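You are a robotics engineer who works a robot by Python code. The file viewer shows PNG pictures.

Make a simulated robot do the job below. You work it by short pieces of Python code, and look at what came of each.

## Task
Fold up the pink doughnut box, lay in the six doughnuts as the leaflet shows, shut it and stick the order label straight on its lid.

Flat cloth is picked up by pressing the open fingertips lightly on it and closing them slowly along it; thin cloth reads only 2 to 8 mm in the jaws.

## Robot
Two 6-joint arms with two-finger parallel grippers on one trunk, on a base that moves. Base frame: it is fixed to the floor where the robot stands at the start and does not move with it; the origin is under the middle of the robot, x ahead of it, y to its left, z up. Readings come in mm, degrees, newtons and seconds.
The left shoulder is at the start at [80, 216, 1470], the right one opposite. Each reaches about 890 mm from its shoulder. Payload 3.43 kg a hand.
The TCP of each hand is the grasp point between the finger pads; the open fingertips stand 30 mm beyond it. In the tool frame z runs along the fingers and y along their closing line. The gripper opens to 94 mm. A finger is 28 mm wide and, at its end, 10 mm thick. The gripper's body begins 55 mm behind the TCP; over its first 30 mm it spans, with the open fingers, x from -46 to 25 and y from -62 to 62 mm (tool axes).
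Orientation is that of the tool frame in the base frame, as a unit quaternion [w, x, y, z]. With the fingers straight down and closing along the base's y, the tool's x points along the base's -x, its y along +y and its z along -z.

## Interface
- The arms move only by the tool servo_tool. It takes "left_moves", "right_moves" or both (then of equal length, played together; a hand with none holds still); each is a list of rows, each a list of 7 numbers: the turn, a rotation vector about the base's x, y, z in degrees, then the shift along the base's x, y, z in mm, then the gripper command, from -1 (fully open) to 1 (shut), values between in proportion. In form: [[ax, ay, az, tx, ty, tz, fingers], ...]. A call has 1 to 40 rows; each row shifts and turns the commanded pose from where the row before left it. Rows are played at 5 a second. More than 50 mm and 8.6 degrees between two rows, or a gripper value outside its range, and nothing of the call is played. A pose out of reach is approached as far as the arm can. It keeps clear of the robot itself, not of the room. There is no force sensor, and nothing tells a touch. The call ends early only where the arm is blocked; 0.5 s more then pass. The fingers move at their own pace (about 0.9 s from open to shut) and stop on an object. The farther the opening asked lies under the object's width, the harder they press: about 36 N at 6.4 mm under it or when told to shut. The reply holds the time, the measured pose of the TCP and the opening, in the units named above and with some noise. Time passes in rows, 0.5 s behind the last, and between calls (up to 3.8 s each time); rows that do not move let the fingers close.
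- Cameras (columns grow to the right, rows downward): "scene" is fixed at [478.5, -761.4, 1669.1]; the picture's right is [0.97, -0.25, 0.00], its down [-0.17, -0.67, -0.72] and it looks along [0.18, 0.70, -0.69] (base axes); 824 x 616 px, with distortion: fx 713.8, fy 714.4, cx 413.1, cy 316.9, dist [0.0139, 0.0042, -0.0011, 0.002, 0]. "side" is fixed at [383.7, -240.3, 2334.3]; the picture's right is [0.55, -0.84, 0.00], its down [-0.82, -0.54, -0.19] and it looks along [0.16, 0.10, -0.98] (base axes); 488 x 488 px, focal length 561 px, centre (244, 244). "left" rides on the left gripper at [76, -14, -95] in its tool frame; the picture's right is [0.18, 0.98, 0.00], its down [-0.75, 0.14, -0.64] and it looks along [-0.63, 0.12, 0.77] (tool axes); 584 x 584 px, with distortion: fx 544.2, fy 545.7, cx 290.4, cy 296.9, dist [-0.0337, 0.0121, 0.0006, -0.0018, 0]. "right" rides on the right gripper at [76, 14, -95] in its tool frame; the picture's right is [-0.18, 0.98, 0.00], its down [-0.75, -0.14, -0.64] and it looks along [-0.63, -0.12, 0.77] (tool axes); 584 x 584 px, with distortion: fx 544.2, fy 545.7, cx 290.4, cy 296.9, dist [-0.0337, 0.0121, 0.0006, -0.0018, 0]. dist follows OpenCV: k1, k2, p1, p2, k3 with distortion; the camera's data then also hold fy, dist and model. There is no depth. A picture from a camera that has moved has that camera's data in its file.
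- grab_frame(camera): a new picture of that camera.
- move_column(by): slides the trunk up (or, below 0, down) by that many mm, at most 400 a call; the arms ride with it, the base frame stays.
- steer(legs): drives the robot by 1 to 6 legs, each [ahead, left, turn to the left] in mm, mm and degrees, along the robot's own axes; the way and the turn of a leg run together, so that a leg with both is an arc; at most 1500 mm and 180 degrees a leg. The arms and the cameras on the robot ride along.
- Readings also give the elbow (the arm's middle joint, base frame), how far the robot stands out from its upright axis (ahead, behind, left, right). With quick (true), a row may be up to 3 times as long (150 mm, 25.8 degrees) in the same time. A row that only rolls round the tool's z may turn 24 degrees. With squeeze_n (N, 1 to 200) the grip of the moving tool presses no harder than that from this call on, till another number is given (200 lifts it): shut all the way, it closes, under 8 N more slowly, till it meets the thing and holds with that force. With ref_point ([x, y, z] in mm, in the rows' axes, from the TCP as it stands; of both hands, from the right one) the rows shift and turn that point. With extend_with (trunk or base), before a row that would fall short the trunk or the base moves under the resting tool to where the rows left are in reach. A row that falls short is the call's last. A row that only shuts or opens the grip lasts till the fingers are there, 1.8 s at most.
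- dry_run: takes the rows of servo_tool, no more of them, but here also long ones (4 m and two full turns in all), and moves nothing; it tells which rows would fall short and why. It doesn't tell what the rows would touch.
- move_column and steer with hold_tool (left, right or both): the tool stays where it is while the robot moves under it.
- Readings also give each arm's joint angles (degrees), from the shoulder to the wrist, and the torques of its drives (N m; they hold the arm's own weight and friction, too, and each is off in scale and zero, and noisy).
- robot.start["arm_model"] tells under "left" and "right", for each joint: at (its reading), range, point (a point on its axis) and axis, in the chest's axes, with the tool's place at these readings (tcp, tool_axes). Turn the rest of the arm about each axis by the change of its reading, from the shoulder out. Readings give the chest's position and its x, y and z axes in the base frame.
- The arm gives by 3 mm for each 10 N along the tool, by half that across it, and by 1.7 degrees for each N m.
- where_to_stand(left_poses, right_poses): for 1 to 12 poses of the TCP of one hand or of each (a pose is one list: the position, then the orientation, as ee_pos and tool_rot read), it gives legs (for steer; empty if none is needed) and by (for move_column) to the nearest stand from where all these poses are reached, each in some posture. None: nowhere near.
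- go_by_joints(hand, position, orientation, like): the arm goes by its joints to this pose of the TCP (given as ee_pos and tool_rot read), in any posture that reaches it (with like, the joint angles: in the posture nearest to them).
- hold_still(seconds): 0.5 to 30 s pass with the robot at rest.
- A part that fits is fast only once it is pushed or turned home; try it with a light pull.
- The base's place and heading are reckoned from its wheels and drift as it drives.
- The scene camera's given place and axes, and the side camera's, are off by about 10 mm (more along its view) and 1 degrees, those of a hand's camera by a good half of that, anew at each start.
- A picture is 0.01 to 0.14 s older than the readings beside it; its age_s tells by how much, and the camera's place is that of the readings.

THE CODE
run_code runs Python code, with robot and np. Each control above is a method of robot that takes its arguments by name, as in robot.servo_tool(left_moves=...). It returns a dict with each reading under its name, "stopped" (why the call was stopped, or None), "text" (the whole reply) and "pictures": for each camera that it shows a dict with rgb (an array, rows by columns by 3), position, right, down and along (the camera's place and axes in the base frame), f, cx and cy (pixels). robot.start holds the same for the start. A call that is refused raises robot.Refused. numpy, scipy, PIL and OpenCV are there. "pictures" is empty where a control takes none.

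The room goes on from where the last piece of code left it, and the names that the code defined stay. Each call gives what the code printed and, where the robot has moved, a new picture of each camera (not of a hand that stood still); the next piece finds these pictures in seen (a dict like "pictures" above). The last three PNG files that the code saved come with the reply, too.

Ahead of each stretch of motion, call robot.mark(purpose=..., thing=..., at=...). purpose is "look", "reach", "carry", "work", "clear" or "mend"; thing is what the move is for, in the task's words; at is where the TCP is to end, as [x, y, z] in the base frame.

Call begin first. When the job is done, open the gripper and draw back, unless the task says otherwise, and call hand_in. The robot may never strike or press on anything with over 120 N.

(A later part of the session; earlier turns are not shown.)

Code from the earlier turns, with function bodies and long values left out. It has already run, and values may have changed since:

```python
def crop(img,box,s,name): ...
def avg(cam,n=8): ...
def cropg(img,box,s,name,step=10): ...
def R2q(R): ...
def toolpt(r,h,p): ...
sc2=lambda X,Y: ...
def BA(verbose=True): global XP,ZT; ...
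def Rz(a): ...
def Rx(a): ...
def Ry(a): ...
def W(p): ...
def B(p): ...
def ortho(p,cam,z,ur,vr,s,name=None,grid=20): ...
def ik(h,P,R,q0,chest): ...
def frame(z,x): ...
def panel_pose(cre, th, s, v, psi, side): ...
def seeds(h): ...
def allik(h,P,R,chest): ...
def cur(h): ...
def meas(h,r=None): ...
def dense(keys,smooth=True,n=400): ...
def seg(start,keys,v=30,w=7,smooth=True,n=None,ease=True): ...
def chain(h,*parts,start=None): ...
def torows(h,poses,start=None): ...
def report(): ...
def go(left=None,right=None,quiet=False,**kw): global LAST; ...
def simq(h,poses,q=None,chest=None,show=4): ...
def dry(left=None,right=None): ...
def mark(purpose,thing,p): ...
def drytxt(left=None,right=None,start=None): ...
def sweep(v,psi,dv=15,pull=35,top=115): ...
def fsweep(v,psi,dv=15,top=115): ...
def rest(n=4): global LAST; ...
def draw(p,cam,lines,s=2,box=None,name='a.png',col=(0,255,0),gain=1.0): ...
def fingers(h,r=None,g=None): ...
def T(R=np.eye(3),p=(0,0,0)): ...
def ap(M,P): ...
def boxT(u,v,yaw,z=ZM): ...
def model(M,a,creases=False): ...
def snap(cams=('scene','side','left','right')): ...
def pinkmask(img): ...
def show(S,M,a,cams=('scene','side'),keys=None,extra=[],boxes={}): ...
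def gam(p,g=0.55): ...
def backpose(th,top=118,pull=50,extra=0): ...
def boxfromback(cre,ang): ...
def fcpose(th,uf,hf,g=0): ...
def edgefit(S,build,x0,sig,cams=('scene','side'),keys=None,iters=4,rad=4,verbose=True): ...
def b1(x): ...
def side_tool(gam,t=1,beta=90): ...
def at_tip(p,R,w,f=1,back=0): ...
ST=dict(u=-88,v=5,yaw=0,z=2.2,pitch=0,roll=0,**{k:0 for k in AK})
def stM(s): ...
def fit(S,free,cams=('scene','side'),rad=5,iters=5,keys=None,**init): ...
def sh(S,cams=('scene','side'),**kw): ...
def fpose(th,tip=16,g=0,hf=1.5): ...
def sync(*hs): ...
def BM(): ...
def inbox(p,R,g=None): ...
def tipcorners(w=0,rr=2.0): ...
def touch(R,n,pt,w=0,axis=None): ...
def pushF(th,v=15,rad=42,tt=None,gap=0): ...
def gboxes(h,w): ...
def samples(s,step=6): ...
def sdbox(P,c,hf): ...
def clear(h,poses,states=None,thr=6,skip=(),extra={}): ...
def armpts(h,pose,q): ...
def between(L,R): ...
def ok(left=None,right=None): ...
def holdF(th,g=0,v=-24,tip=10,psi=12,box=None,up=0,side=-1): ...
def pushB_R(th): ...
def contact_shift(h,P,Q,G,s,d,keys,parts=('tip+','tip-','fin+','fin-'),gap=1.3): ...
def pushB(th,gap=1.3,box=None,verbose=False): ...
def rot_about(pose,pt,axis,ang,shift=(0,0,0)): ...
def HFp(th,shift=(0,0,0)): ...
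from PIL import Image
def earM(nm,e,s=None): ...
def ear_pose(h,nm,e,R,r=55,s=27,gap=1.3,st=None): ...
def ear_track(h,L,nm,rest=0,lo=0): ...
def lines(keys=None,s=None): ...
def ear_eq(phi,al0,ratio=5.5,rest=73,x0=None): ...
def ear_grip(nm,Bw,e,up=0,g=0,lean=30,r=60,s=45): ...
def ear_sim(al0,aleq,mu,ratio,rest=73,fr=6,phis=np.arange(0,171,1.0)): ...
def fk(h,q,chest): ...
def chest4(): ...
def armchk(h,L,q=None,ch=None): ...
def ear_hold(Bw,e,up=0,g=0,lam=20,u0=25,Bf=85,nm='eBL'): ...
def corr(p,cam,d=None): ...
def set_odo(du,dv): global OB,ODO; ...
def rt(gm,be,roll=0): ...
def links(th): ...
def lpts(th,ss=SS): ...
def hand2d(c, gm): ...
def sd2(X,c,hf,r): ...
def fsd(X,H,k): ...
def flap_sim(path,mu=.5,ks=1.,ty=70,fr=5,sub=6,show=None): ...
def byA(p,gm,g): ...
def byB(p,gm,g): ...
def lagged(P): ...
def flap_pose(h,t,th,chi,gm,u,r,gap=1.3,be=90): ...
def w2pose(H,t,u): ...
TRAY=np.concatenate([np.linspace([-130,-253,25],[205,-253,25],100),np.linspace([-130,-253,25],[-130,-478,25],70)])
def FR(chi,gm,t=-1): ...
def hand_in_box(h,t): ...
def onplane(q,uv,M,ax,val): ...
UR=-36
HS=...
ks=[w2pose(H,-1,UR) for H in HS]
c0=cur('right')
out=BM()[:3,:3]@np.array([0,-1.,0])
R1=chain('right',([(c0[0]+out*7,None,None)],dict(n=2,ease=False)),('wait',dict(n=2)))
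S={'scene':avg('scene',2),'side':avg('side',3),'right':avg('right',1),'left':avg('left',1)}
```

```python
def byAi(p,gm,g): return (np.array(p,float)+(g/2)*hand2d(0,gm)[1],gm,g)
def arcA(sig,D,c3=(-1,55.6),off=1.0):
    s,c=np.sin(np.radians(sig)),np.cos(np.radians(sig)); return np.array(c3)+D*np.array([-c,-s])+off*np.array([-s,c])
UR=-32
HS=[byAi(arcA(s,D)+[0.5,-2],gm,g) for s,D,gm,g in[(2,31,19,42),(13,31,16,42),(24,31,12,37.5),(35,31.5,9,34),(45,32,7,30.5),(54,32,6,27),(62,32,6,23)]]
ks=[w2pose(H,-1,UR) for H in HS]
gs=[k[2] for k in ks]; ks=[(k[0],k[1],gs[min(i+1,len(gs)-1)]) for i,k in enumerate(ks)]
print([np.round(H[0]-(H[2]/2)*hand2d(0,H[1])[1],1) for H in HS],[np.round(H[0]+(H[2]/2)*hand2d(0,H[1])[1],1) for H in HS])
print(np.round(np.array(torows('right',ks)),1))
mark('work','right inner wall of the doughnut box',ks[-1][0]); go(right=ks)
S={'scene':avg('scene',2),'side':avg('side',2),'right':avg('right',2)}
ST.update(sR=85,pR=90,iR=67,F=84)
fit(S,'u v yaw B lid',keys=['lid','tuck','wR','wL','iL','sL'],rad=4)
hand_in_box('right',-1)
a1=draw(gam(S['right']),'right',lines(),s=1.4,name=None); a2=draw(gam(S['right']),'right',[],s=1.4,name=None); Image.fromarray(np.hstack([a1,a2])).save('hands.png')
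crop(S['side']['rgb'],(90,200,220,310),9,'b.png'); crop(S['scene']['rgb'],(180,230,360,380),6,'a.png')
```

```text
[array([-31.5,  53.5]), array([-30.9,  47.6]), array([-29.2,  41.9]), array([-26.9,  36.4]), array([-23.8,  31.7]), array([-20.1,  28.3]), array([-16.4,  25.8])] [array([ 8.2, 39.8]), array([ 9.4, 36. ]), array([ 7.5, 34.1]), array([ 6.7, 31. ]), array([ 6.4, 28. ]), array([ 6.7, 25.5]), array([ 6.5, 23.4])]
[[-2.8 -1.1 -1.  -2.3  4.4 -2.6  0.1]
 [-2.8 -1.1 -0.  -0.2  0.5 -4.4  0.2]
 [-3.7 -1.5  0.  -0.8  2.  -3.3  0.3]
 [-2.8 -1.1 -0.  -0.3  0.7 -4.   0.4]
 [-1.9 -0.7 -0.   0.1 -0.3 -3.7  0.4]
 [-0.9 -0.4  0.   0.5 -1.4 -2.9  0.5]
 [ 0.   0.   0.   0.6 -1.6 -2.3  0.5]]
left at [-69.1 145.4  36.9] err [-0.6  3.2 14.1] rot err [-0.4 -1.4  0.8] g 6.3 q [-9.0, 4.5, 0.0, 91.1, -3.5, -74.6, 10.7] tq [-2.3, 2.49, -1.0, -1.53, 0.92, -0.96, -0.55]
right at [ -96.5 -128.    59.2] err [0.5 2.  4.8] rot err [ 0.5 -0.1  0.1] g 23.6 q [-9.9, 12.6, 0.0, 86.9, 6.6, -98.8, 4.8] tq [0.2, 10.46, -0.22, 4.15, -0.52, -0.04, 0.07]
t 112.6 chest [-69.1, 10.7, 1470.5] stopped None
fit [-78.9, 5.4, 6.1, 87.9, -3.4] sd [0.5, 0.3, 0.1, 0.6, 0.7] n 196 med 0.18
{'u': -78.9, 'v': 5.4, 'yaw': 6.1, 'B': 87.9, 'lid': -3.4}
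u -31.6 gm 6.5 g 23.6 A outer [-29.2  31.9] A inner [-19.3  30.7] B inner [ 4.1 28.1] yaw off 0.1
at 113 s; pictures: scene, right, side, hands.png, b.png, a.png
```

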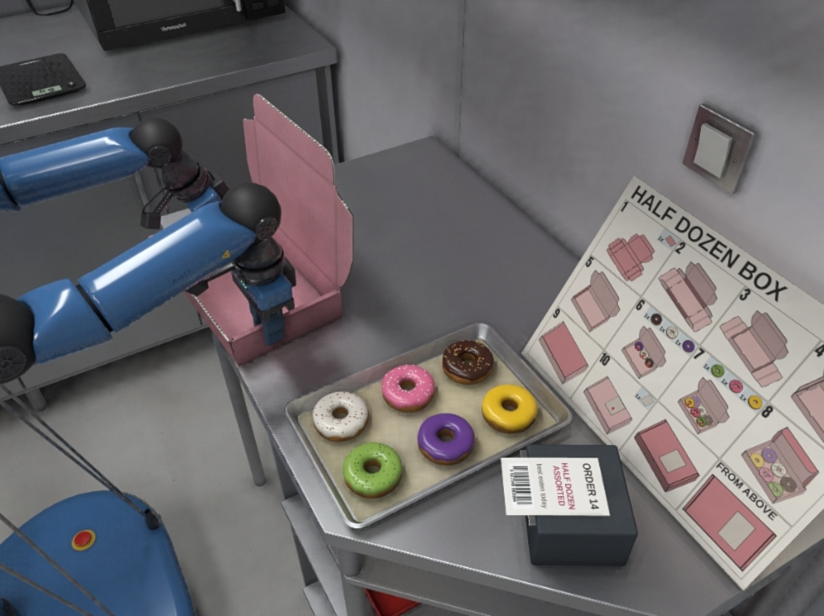

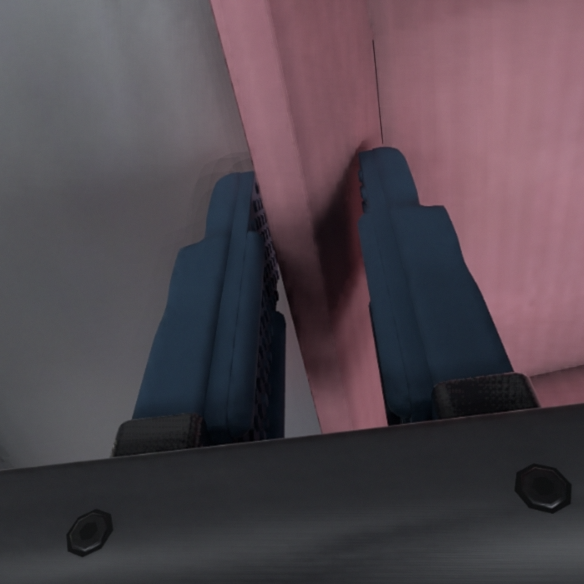

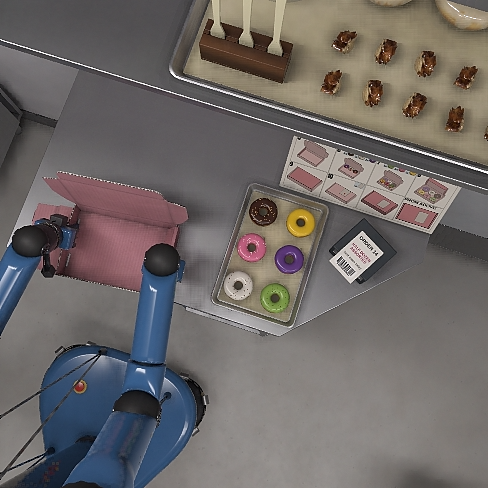

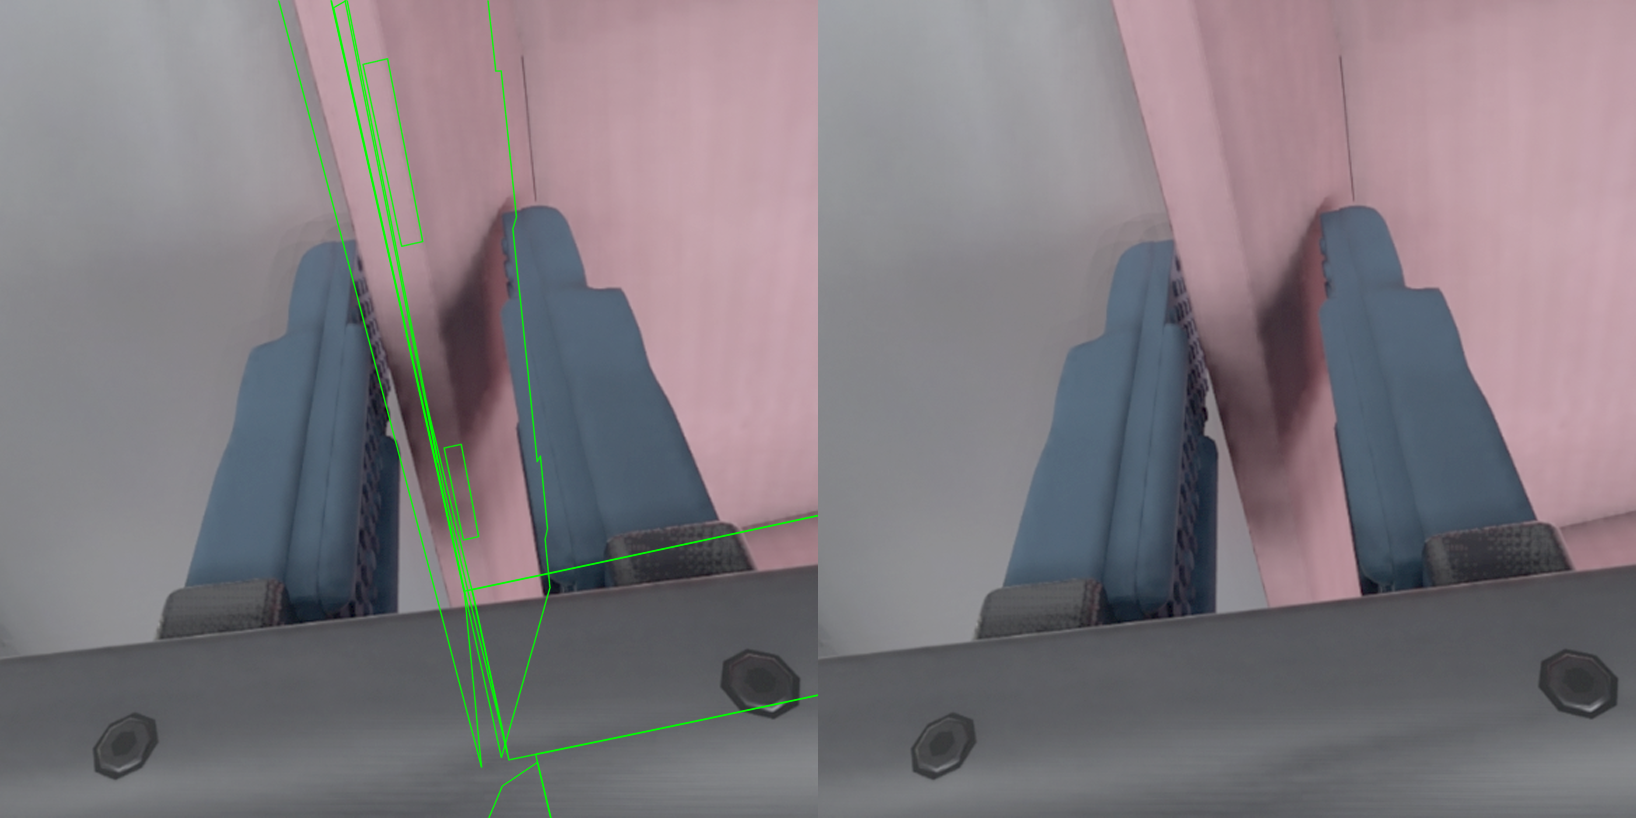

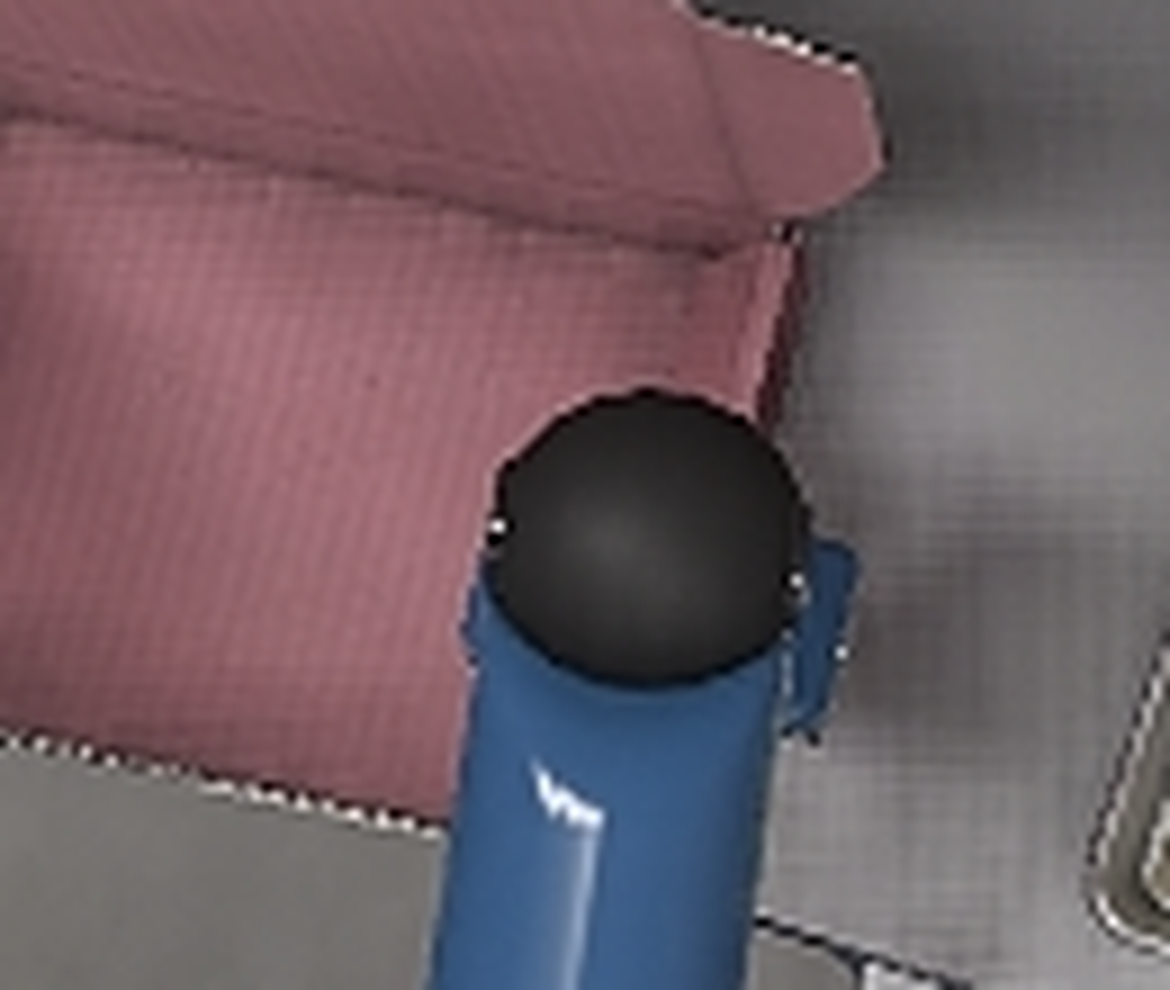

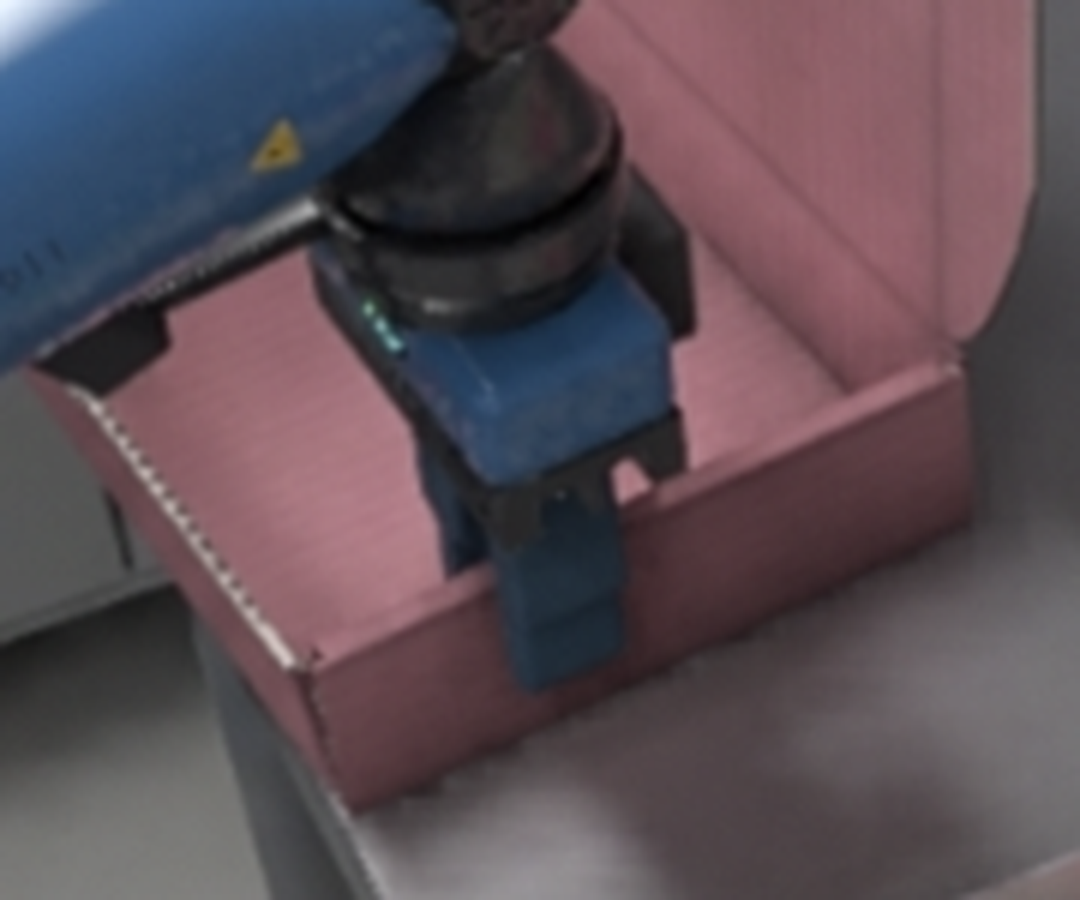

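```python
UR=-31.6
HS=[(np.array([-4.6,19.]),5,23),(np.array([-4.2,14.]),3,23),(np.array([-3.8,9.5]),1.5,19.5),(np.array([-3.0,6.5]),0,16),(np.array([-2.2,6.]),0,10),(np.array([-2.0,6.]),0,0)]
ks=[w2pose(H,-1,UR) for H in HS]; ks+=[ks[-1]]*2
print(np.round(np.array(torows('right',ks)),1))
mark('work','right inner wall of the doughnut box',ks[-1][0]); go(right=ks)
S={'scene':avg('scene',2),'side':avg('side',2),'right':avg('right',2)}
ST.update(sR=90,pR=90,iR=90,F=85,eBR=90,eFR=90)
fit(S,'u v yaw B lid',keys=['lid','tuck','wR','wL','iL','sL'],rad=4)
hand_in_box('right',-1)
a1=draw(gam(S['right']),'right',lines(),s=1.4,name=None); a2=draw(gam(S['right']),'right',[],s=1.4,name=None); Image.fromarray(np.hstack([a1,a2])).save('hands.png')
crop(S['side']['rgb'],(90,200,220,310),9,'b.png'); crop(S['scene']['rgb'],(180,230,360,380),6,'a.png')
```

```text
[[-0.9 -0.4  0.   0.9  0.  -5.6  0.5]
 [-1.9 -0.7  0.  -0.2  0.6 -4.9  0.5]
 [-1.4 -0.5 -0.  -0.1  0.4 -4.5  0.6]
 [-1.4 -0.5  0.   0.  -0.  -3.   0.7]
 [ 0.   0.   0.   0.3 -0.7 -0.5  0.8]
 [ 0.   0.   0.   0.1 -0.2  0.   1. ]
 [ 0.   0.   0.   0.   0.   0.   1. ]
 [ 0.   0.   0.   0.   0.   0.   1. ]]
left at [-69.1 145.4  36.9] err [-0.6  3.2 14.1] rot err [-0.4 -1.3  0.8] g 6.3 q [-9.0, 4.8, 0.0, 90.6, -3.5, -74.6, 10.7] tq [-2.26, 0.41, -0.95, -1.11, 0.89, -1.5, -0.57]
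right at [ -96.9 -125.    47.3] err [-0.7  5.2 11.3] rot err [2.5 0.  0.2] g 19.4 q [-11.9, 13.1, 0.0, 84.3, 2.7, -97.1, 6.0] tq [1.18, 4.47, -0.42, -0.58, -2.45, 0.83, 0.05]
t 114.3 chest [-71.8, 10.9, 1469.7] stopped None
fit [-78.8, 5.5, 6.1, 87.9, -3.4] sd [0.5, 0.3, 0.1, 0.6, 0.7] n 198 med 0.18
{'u': -78.8, 'v': 5.5, 'yaw': 6.1, 'B': 87.9, 'lid': -3.4}
u -31.7 gm 2.5 g 19.4 A outer [-28.2  18.2] A inner [-18.2  17.8] B inner [ 1.2 16.9] yaw off 0.2
at 114 s; pictures: scene, right, side, hands.png, b.png, a.png
```

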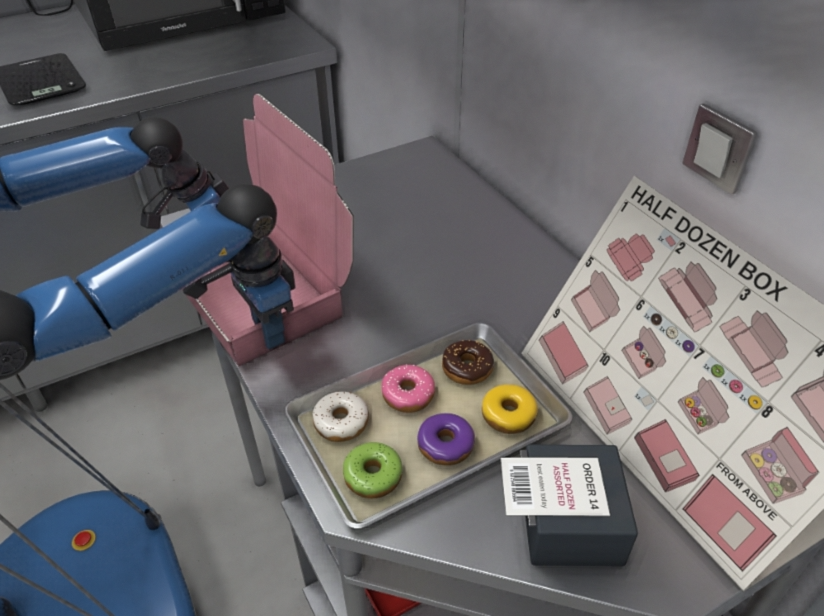

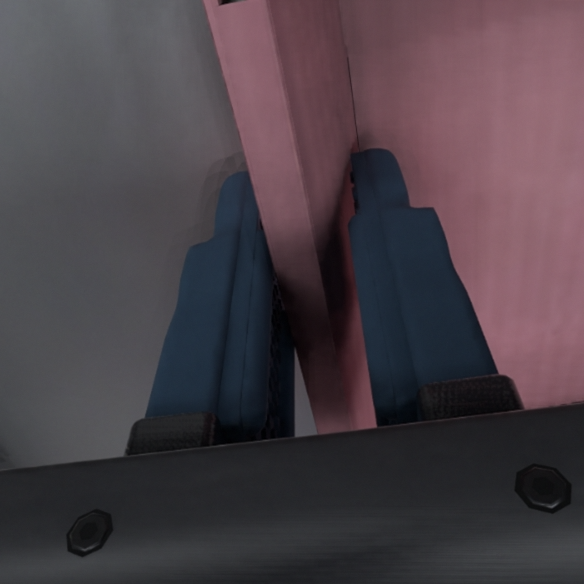

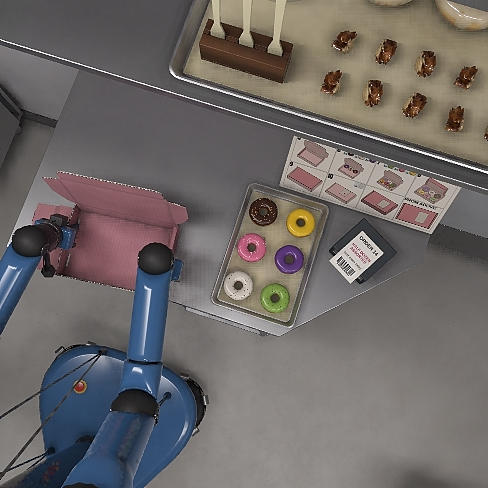

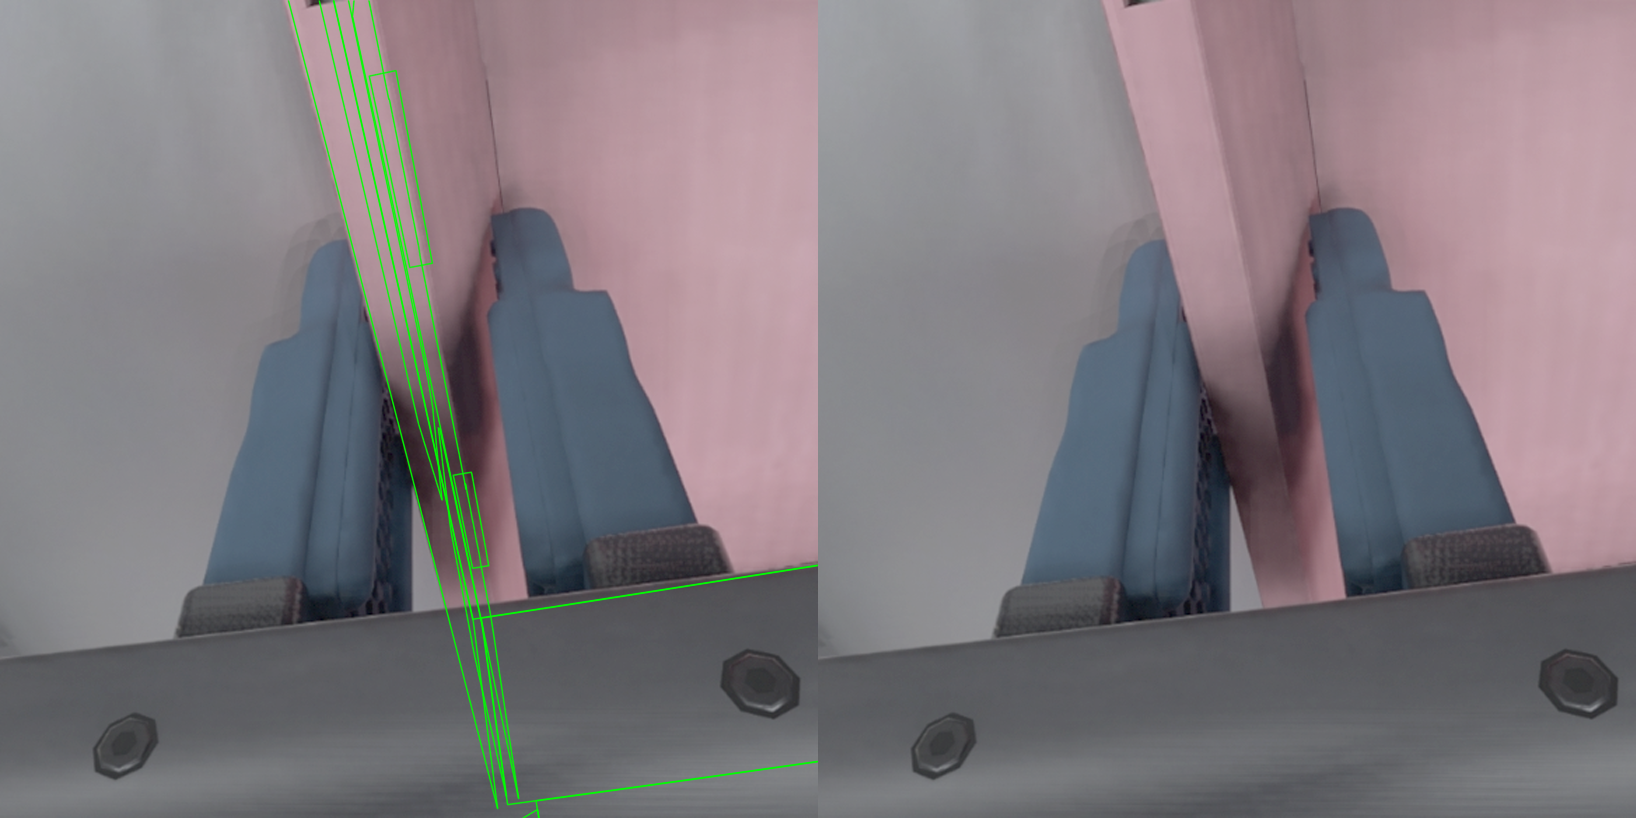

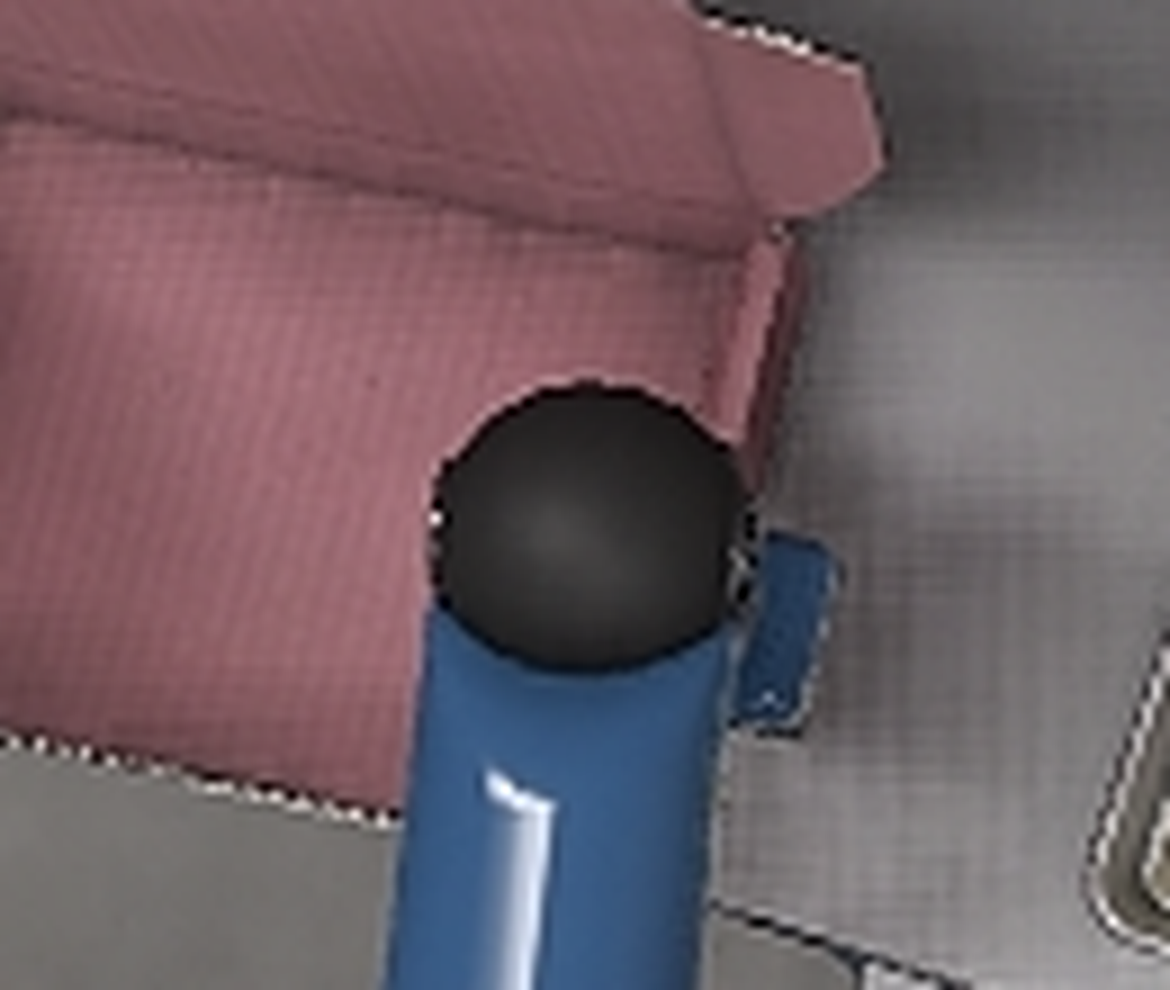

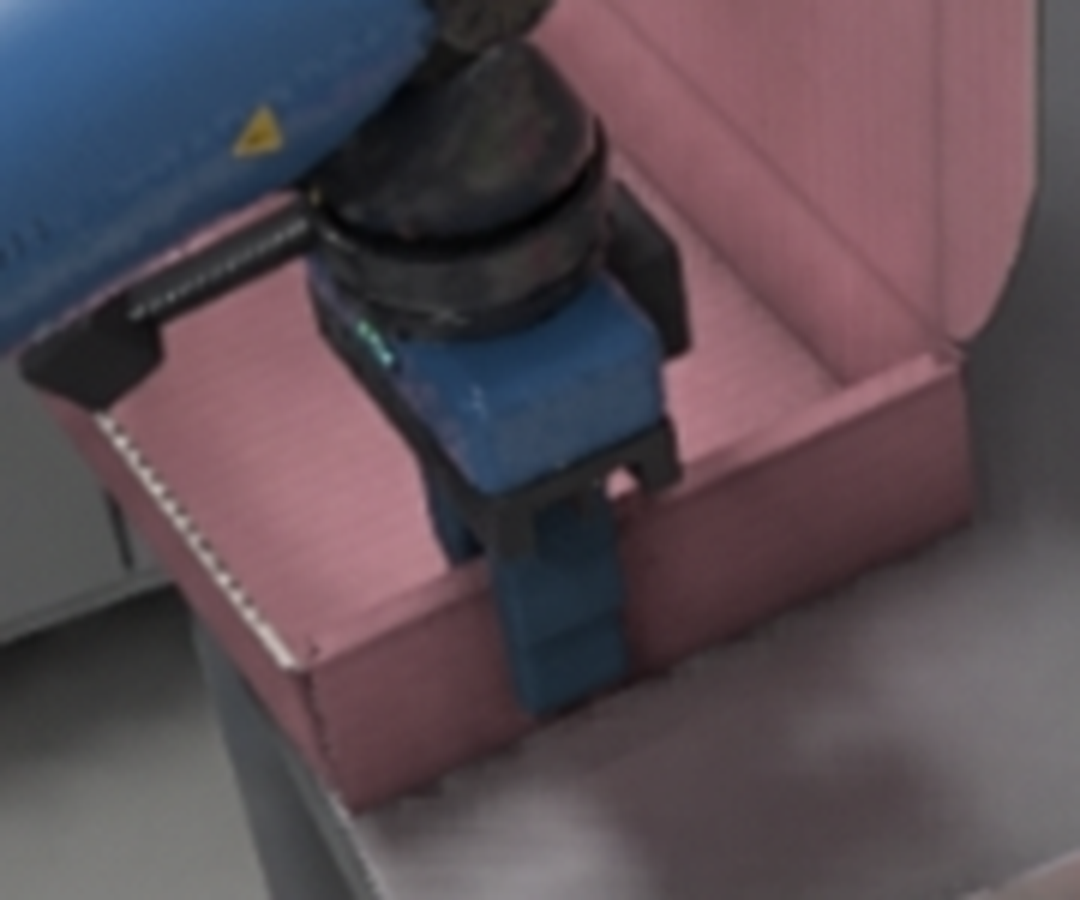

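```python
HS=[(np.array([-7,15.]),0,30),(np.array([-7.5,14.]),-2,30),(np.array([-7.5,10.]),-4.5,30),(np.array([-7.3,7.5]),-6.5,30),(np.array([-6,7.5]),-7,24),(np.array([-3.5,7.5]),-7,18),(np.array([-1.2,7.5]),-7,0),(np.array([0.5,7.5]),-7,0)]
ks=[w2pose(H,-1,UR) for H in HS]; ks+=[ks[-1]]*1
print(np.round(np.array(torows('right',ks)),1))
mark('work','right inner wall of the doughnut box',ks[-1][0]); go(right=ks)
S={'scene':avg('scene',2),'side':avg('side',2),'right':avg('right',2)}
fit(S,'u v yaw B lid',keys=['lid','tuck','wR','wL','iL','sL'],rad=4)
hand_in_box('right',-1)
a1=draw(gam(S['right']),'right',lines(),s=1.4,name=None); a2=draw(gam(S['right']),'right',[],s=1.4,name=None); Image.fromarray(np.hstack([a1,a2])).save('hands.png')
crop(S['side']['rgb'],(90,200,220,310),9,'b.png'); crop(S['scene']['rgb'],(180,230,360,380),6,'a.png')
```

```text
[[ 0.   0.   0.  -1.8  4.7  9.   0.4]
 [-1.9 -0.7  0.  -0.6  1.4 -1.   0.4]
 [-2.3 -0.9 -0.  -0.5  1.2 -4.1  0.4]
 [-1.9 -0.7 -0.  -0.3  0.8 -2.6  0.4]
 [-0.5 -0.2  0.   0.4 -1.  -0.   0.5]
 [ 0.   0.   0.   0.9 -2.3  0.   0.6]
 [ 0.   0.   0.   0.8 -2.1  0.   1. ]
 [ 0.   0.   0.   0.6 -1.6  0.   1. ]
 [ 0.   0.   0.   0.   0.   0.   1. ]]
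left at [-69.  145.4  36.9] err [-0.5  3.1 14.1] rot err [-0.3 -1.3  0.9] g 6.3 q [-8.9, 4.6, 0.0, 90.9, -3.6, -74.7, 10.6] tq [-3.78, 2.11, -0.87, -1.41, 1.54, -1.15, -0.54]
right at [ -96.3 -129.6   40.9] err [-0.  -0.6  3.6] rot err [ 1.6 -0.2 -0. ] g 14.1 q [-15.4, 13.5, 0.0, 82.9, -5.5, -97.0, 8.7] tq [-3.9, 9.48, -0.37, 2.36, 0.56, 0.59, 0.12]
t 116.7 chest [-71.4, 8.3, 1468.8] stopped None
fit [-78.9, 5.7, 6.0, 87.9, -3.4] sd [0.5, 0.3, 0.1, 0.6, 0.7] n 198 med 0.17
{'u': -78.9, 'v': 5.7, 'yaw': 6.0, 'B': 87.9, 'lid': -3.4}
u -31.4 gm -5.4 g 14.1 A outer [-16.5   9.4] A inner [-6.5 10.4] B inner [ 7.5 11.7] yaw off -0.0
at 117 s; pictures: scene, right, side, hands.png, b.png, a.png
```

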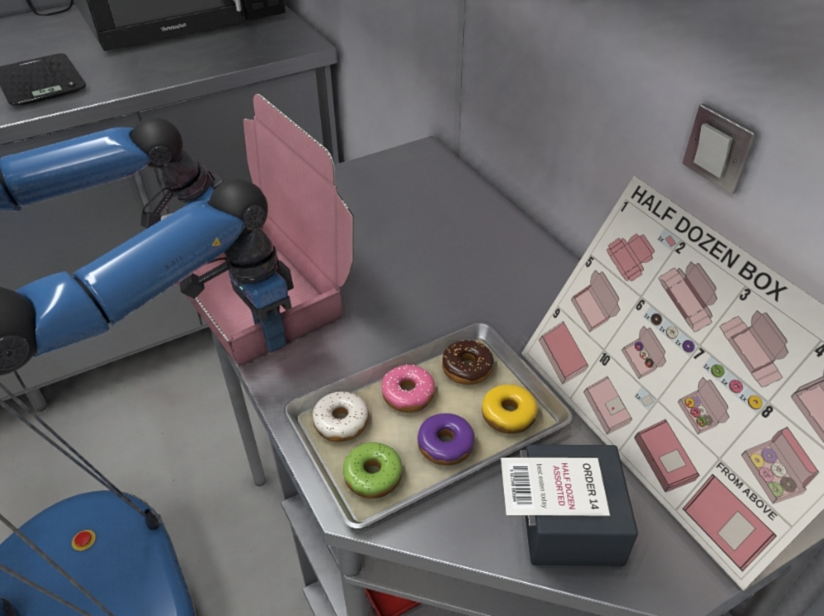

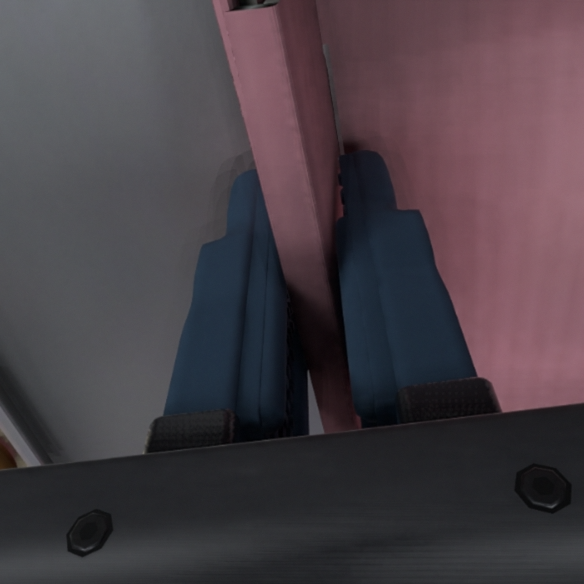

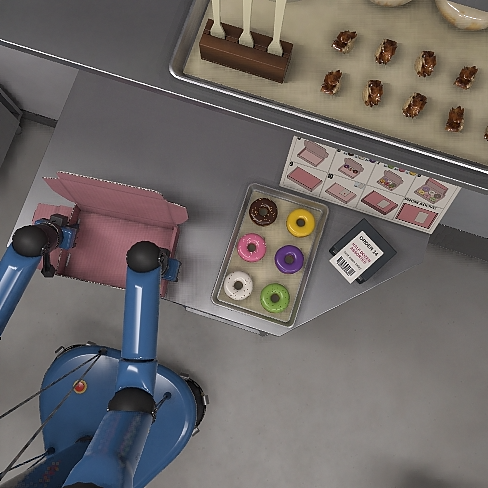

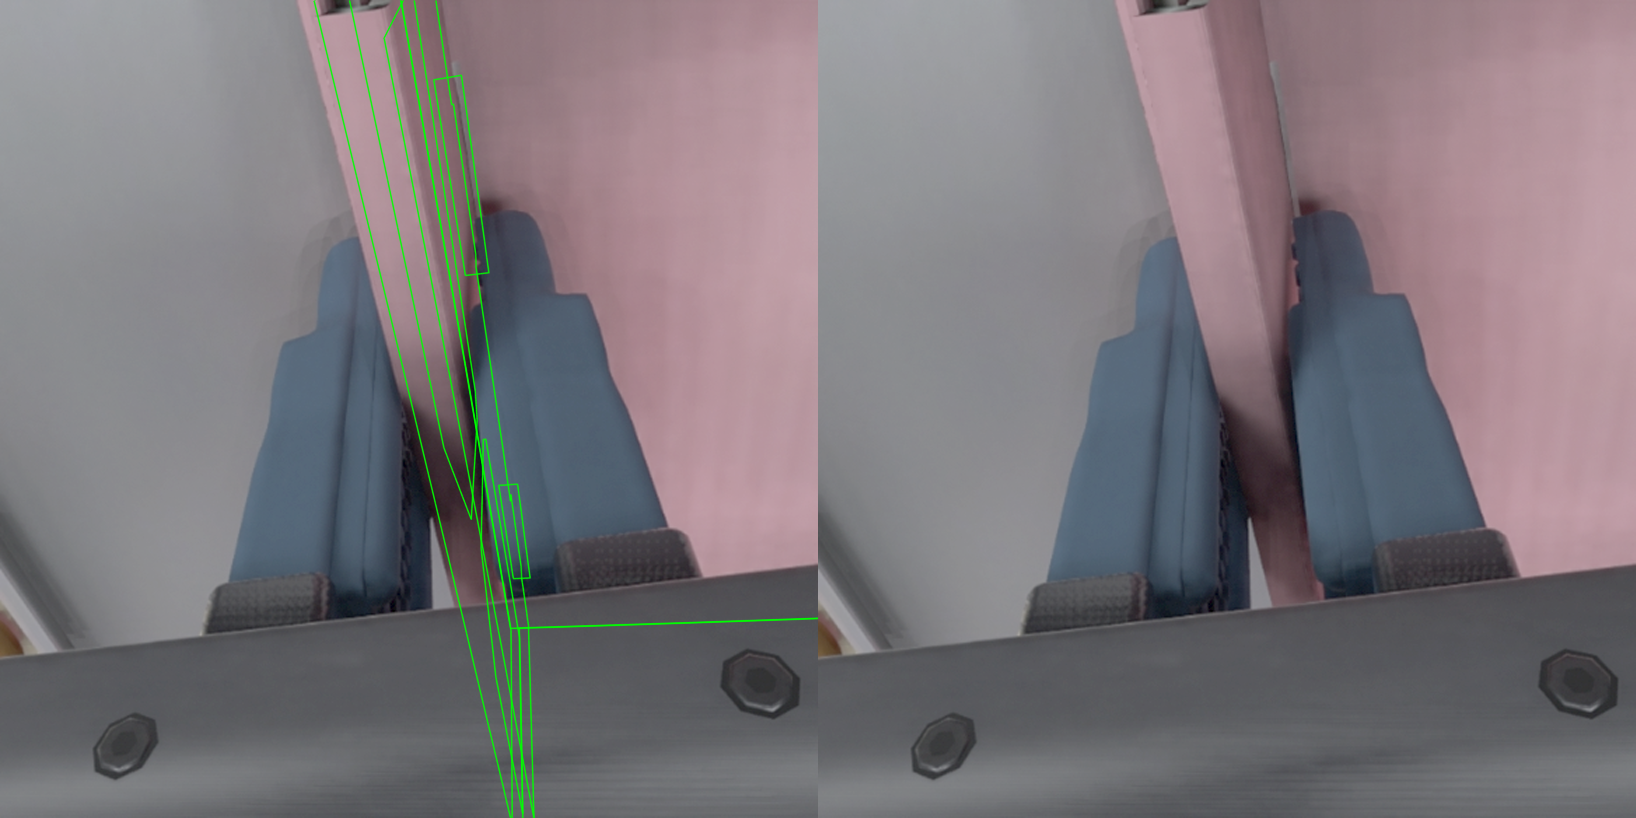

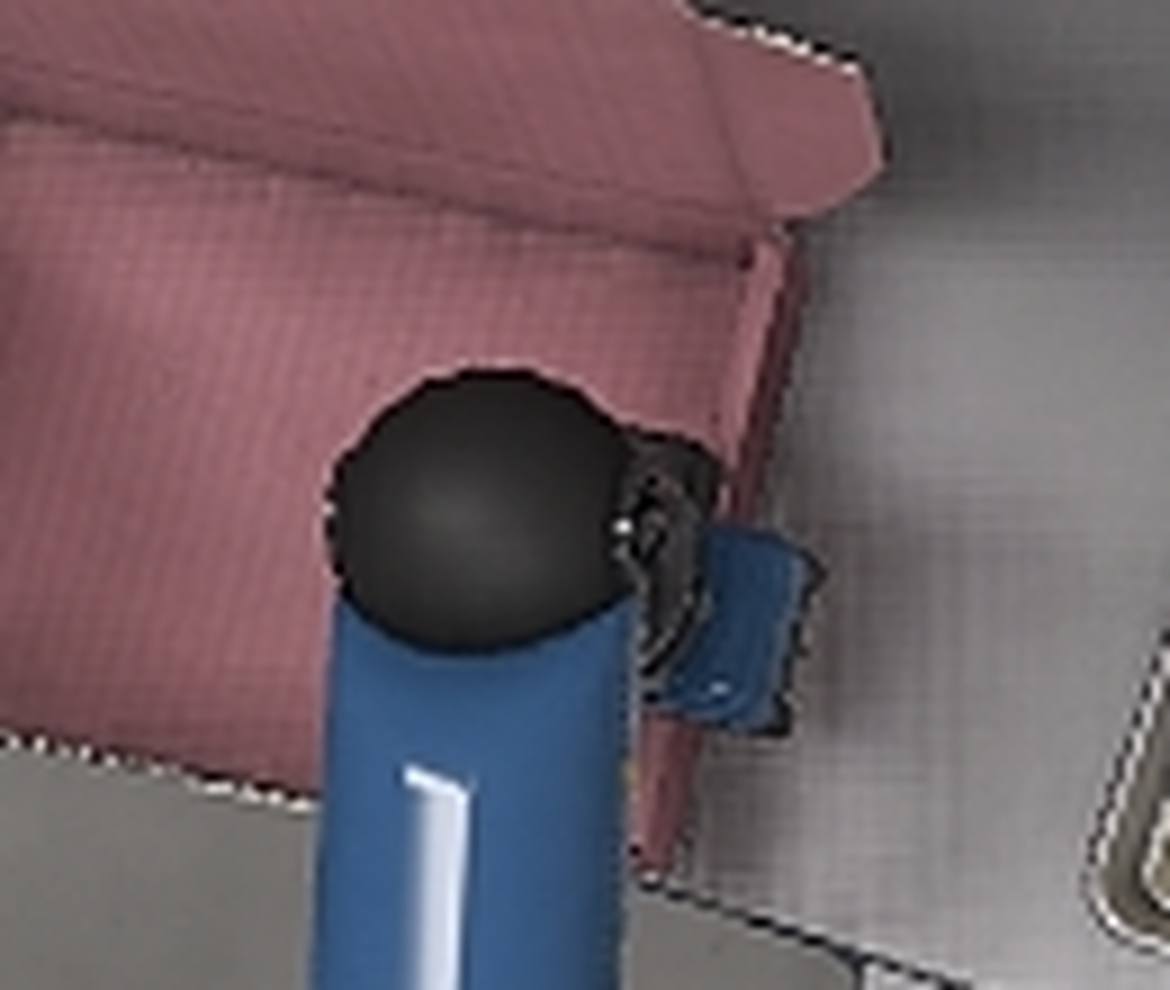

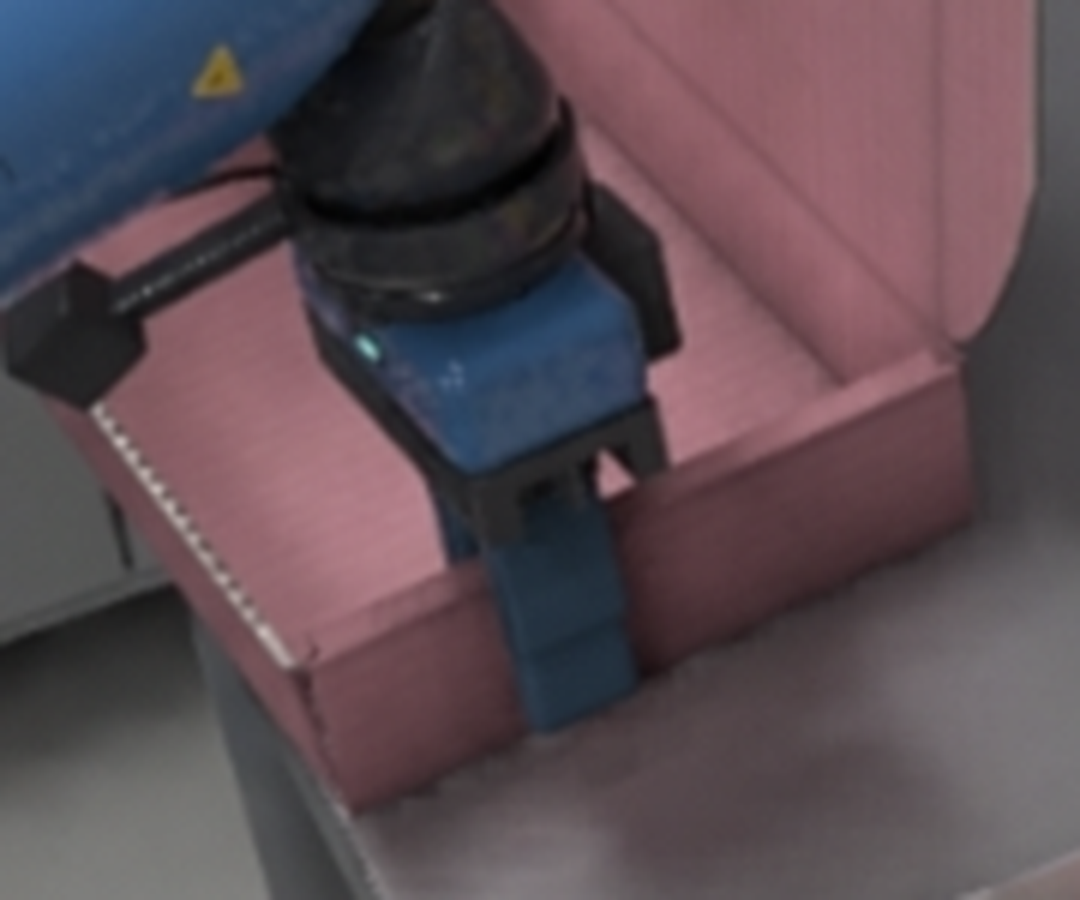

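```python
Sr=avg('right',6)
cropg(gam(Sr)['rgb'],(200,0,400,190),7,'a.png')
q=corr(Sr,'right'); M=BM()
for uv in[(214,0),(229,10),(277,5),(300,150),(262,170)]: print(uv,onplane(q,uv,M,2,56.7))
for uv in[(324,44),(327,44),(343,150),(340,150)]: print(uv,onplane(q,uv,M,2,2.7))
```

```text
(214, 0) [ -90.5 -135.8   56.7]
(229, 10) [ -89.1 -134.3   56.7]
(277, 5) [ -88.6 -128.3   56.7]
(300, 150) [ -69.5 -128.9   56.7]
(262, 170) [ -67.2 -135.1   56.7]
(324, 44) [ -67.9 -128.1    2.7]
(327, 44) [ -67.8 -127.5    2.7]
(343, 150) [ -42.3 -127.2    2.7]
(340, 150) [ -42.5 -128.     2.7]
at 117 s; pictures: a.png
```

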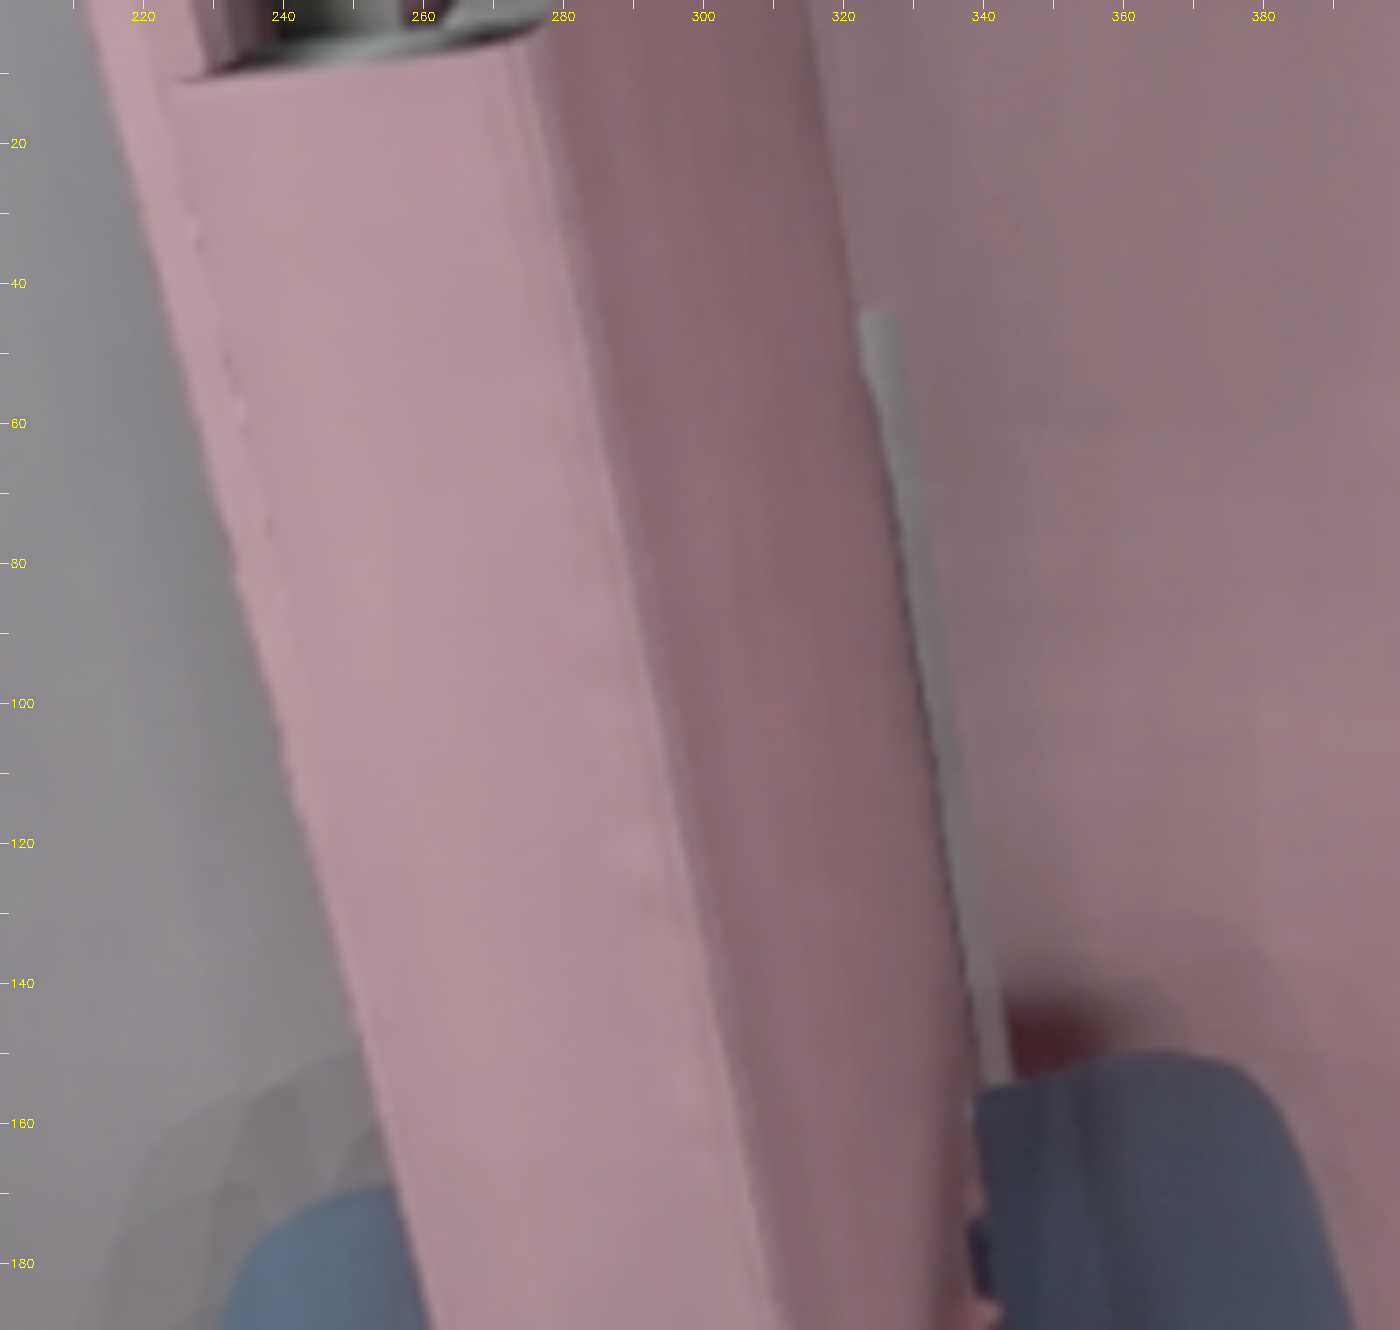

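```python
HS=[(np.array([0.3,9.5]),-6,24),(np.array([-1,9.5]),-4,24),(np.array([-2.2,8.5]),-1.5,24),(np.array([-2.6,7.5]),0,24)]
ks=[w2pose(H,-1,UR) for H in HS]
mark('work','right side wall of the doughnut box',ks[-1][0]); go(right=ks)
S={'scene':avg('scene',2),'side':avg('side',2),'right':avg('right',3)}
fit(S,'u v yaw B lid',keys=['lid','tuck','wR','wL','iL','sL'],rad=4)
hand_in_box('right',-1)
a1=draw(gam(S['right']),'right',lines(),s=1.4,name=None); a2=draw(gam(S['right']),'right',[],s=1.4,name=None); Image.fromarray(np.hstack([a1,a2])).save('hands.png')
cropg(gam(S['right'])['rgb'],(200,0,400,190),6,'b.png'); crop(S['scene']['rgb'],(180,230,360,380),6,'a.png')
```

```text
left at [-69.  145.4  37. ] err [-0.5  3.1 14.2] rot err [-0.3 -1.3  0.9] g 6.3 q [-9.0, 4.5, 0.0, 91.1, -3.5, -74.7, 10.6] tq [-2.56, 2.3, -0.9, -1.23, 0.96, -0.83, -0.54]
right at [ -96.4 -128.3   38. ] err [-0.   1.   0.5] rot err [ 0.1 -0.1  0.1] g 24.2 q [-12.8, 13.0, 0.0, 83.1, 0.1, -96.1, 6.8] tq [-0.56, 11.92, -0.47, 5.51, -0.17, 0.17, 0.08]
t 117.8 chest [-69.5, 9.4, 1470.4] stopped None
fit [-78.9, 5.6, 6.0, 87.8, -3.3] sd [0.5, 0.3, 0.1, 0.6, 0.7] n 197 med 0.17
{'u': -78.9, 'v': 5.6, 'yaw': 6.0, 'B': 87.8, 'lid': -3.3}
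u -31.4 gm 0.1 g 24.2 A outer [-25.8   8. ] A inner [-15.8   8. ] B inner [8.4 8. ] yaw off 0.1
at 118 s; pictures: scene, right, side, hands.png, b.png, a.png
```

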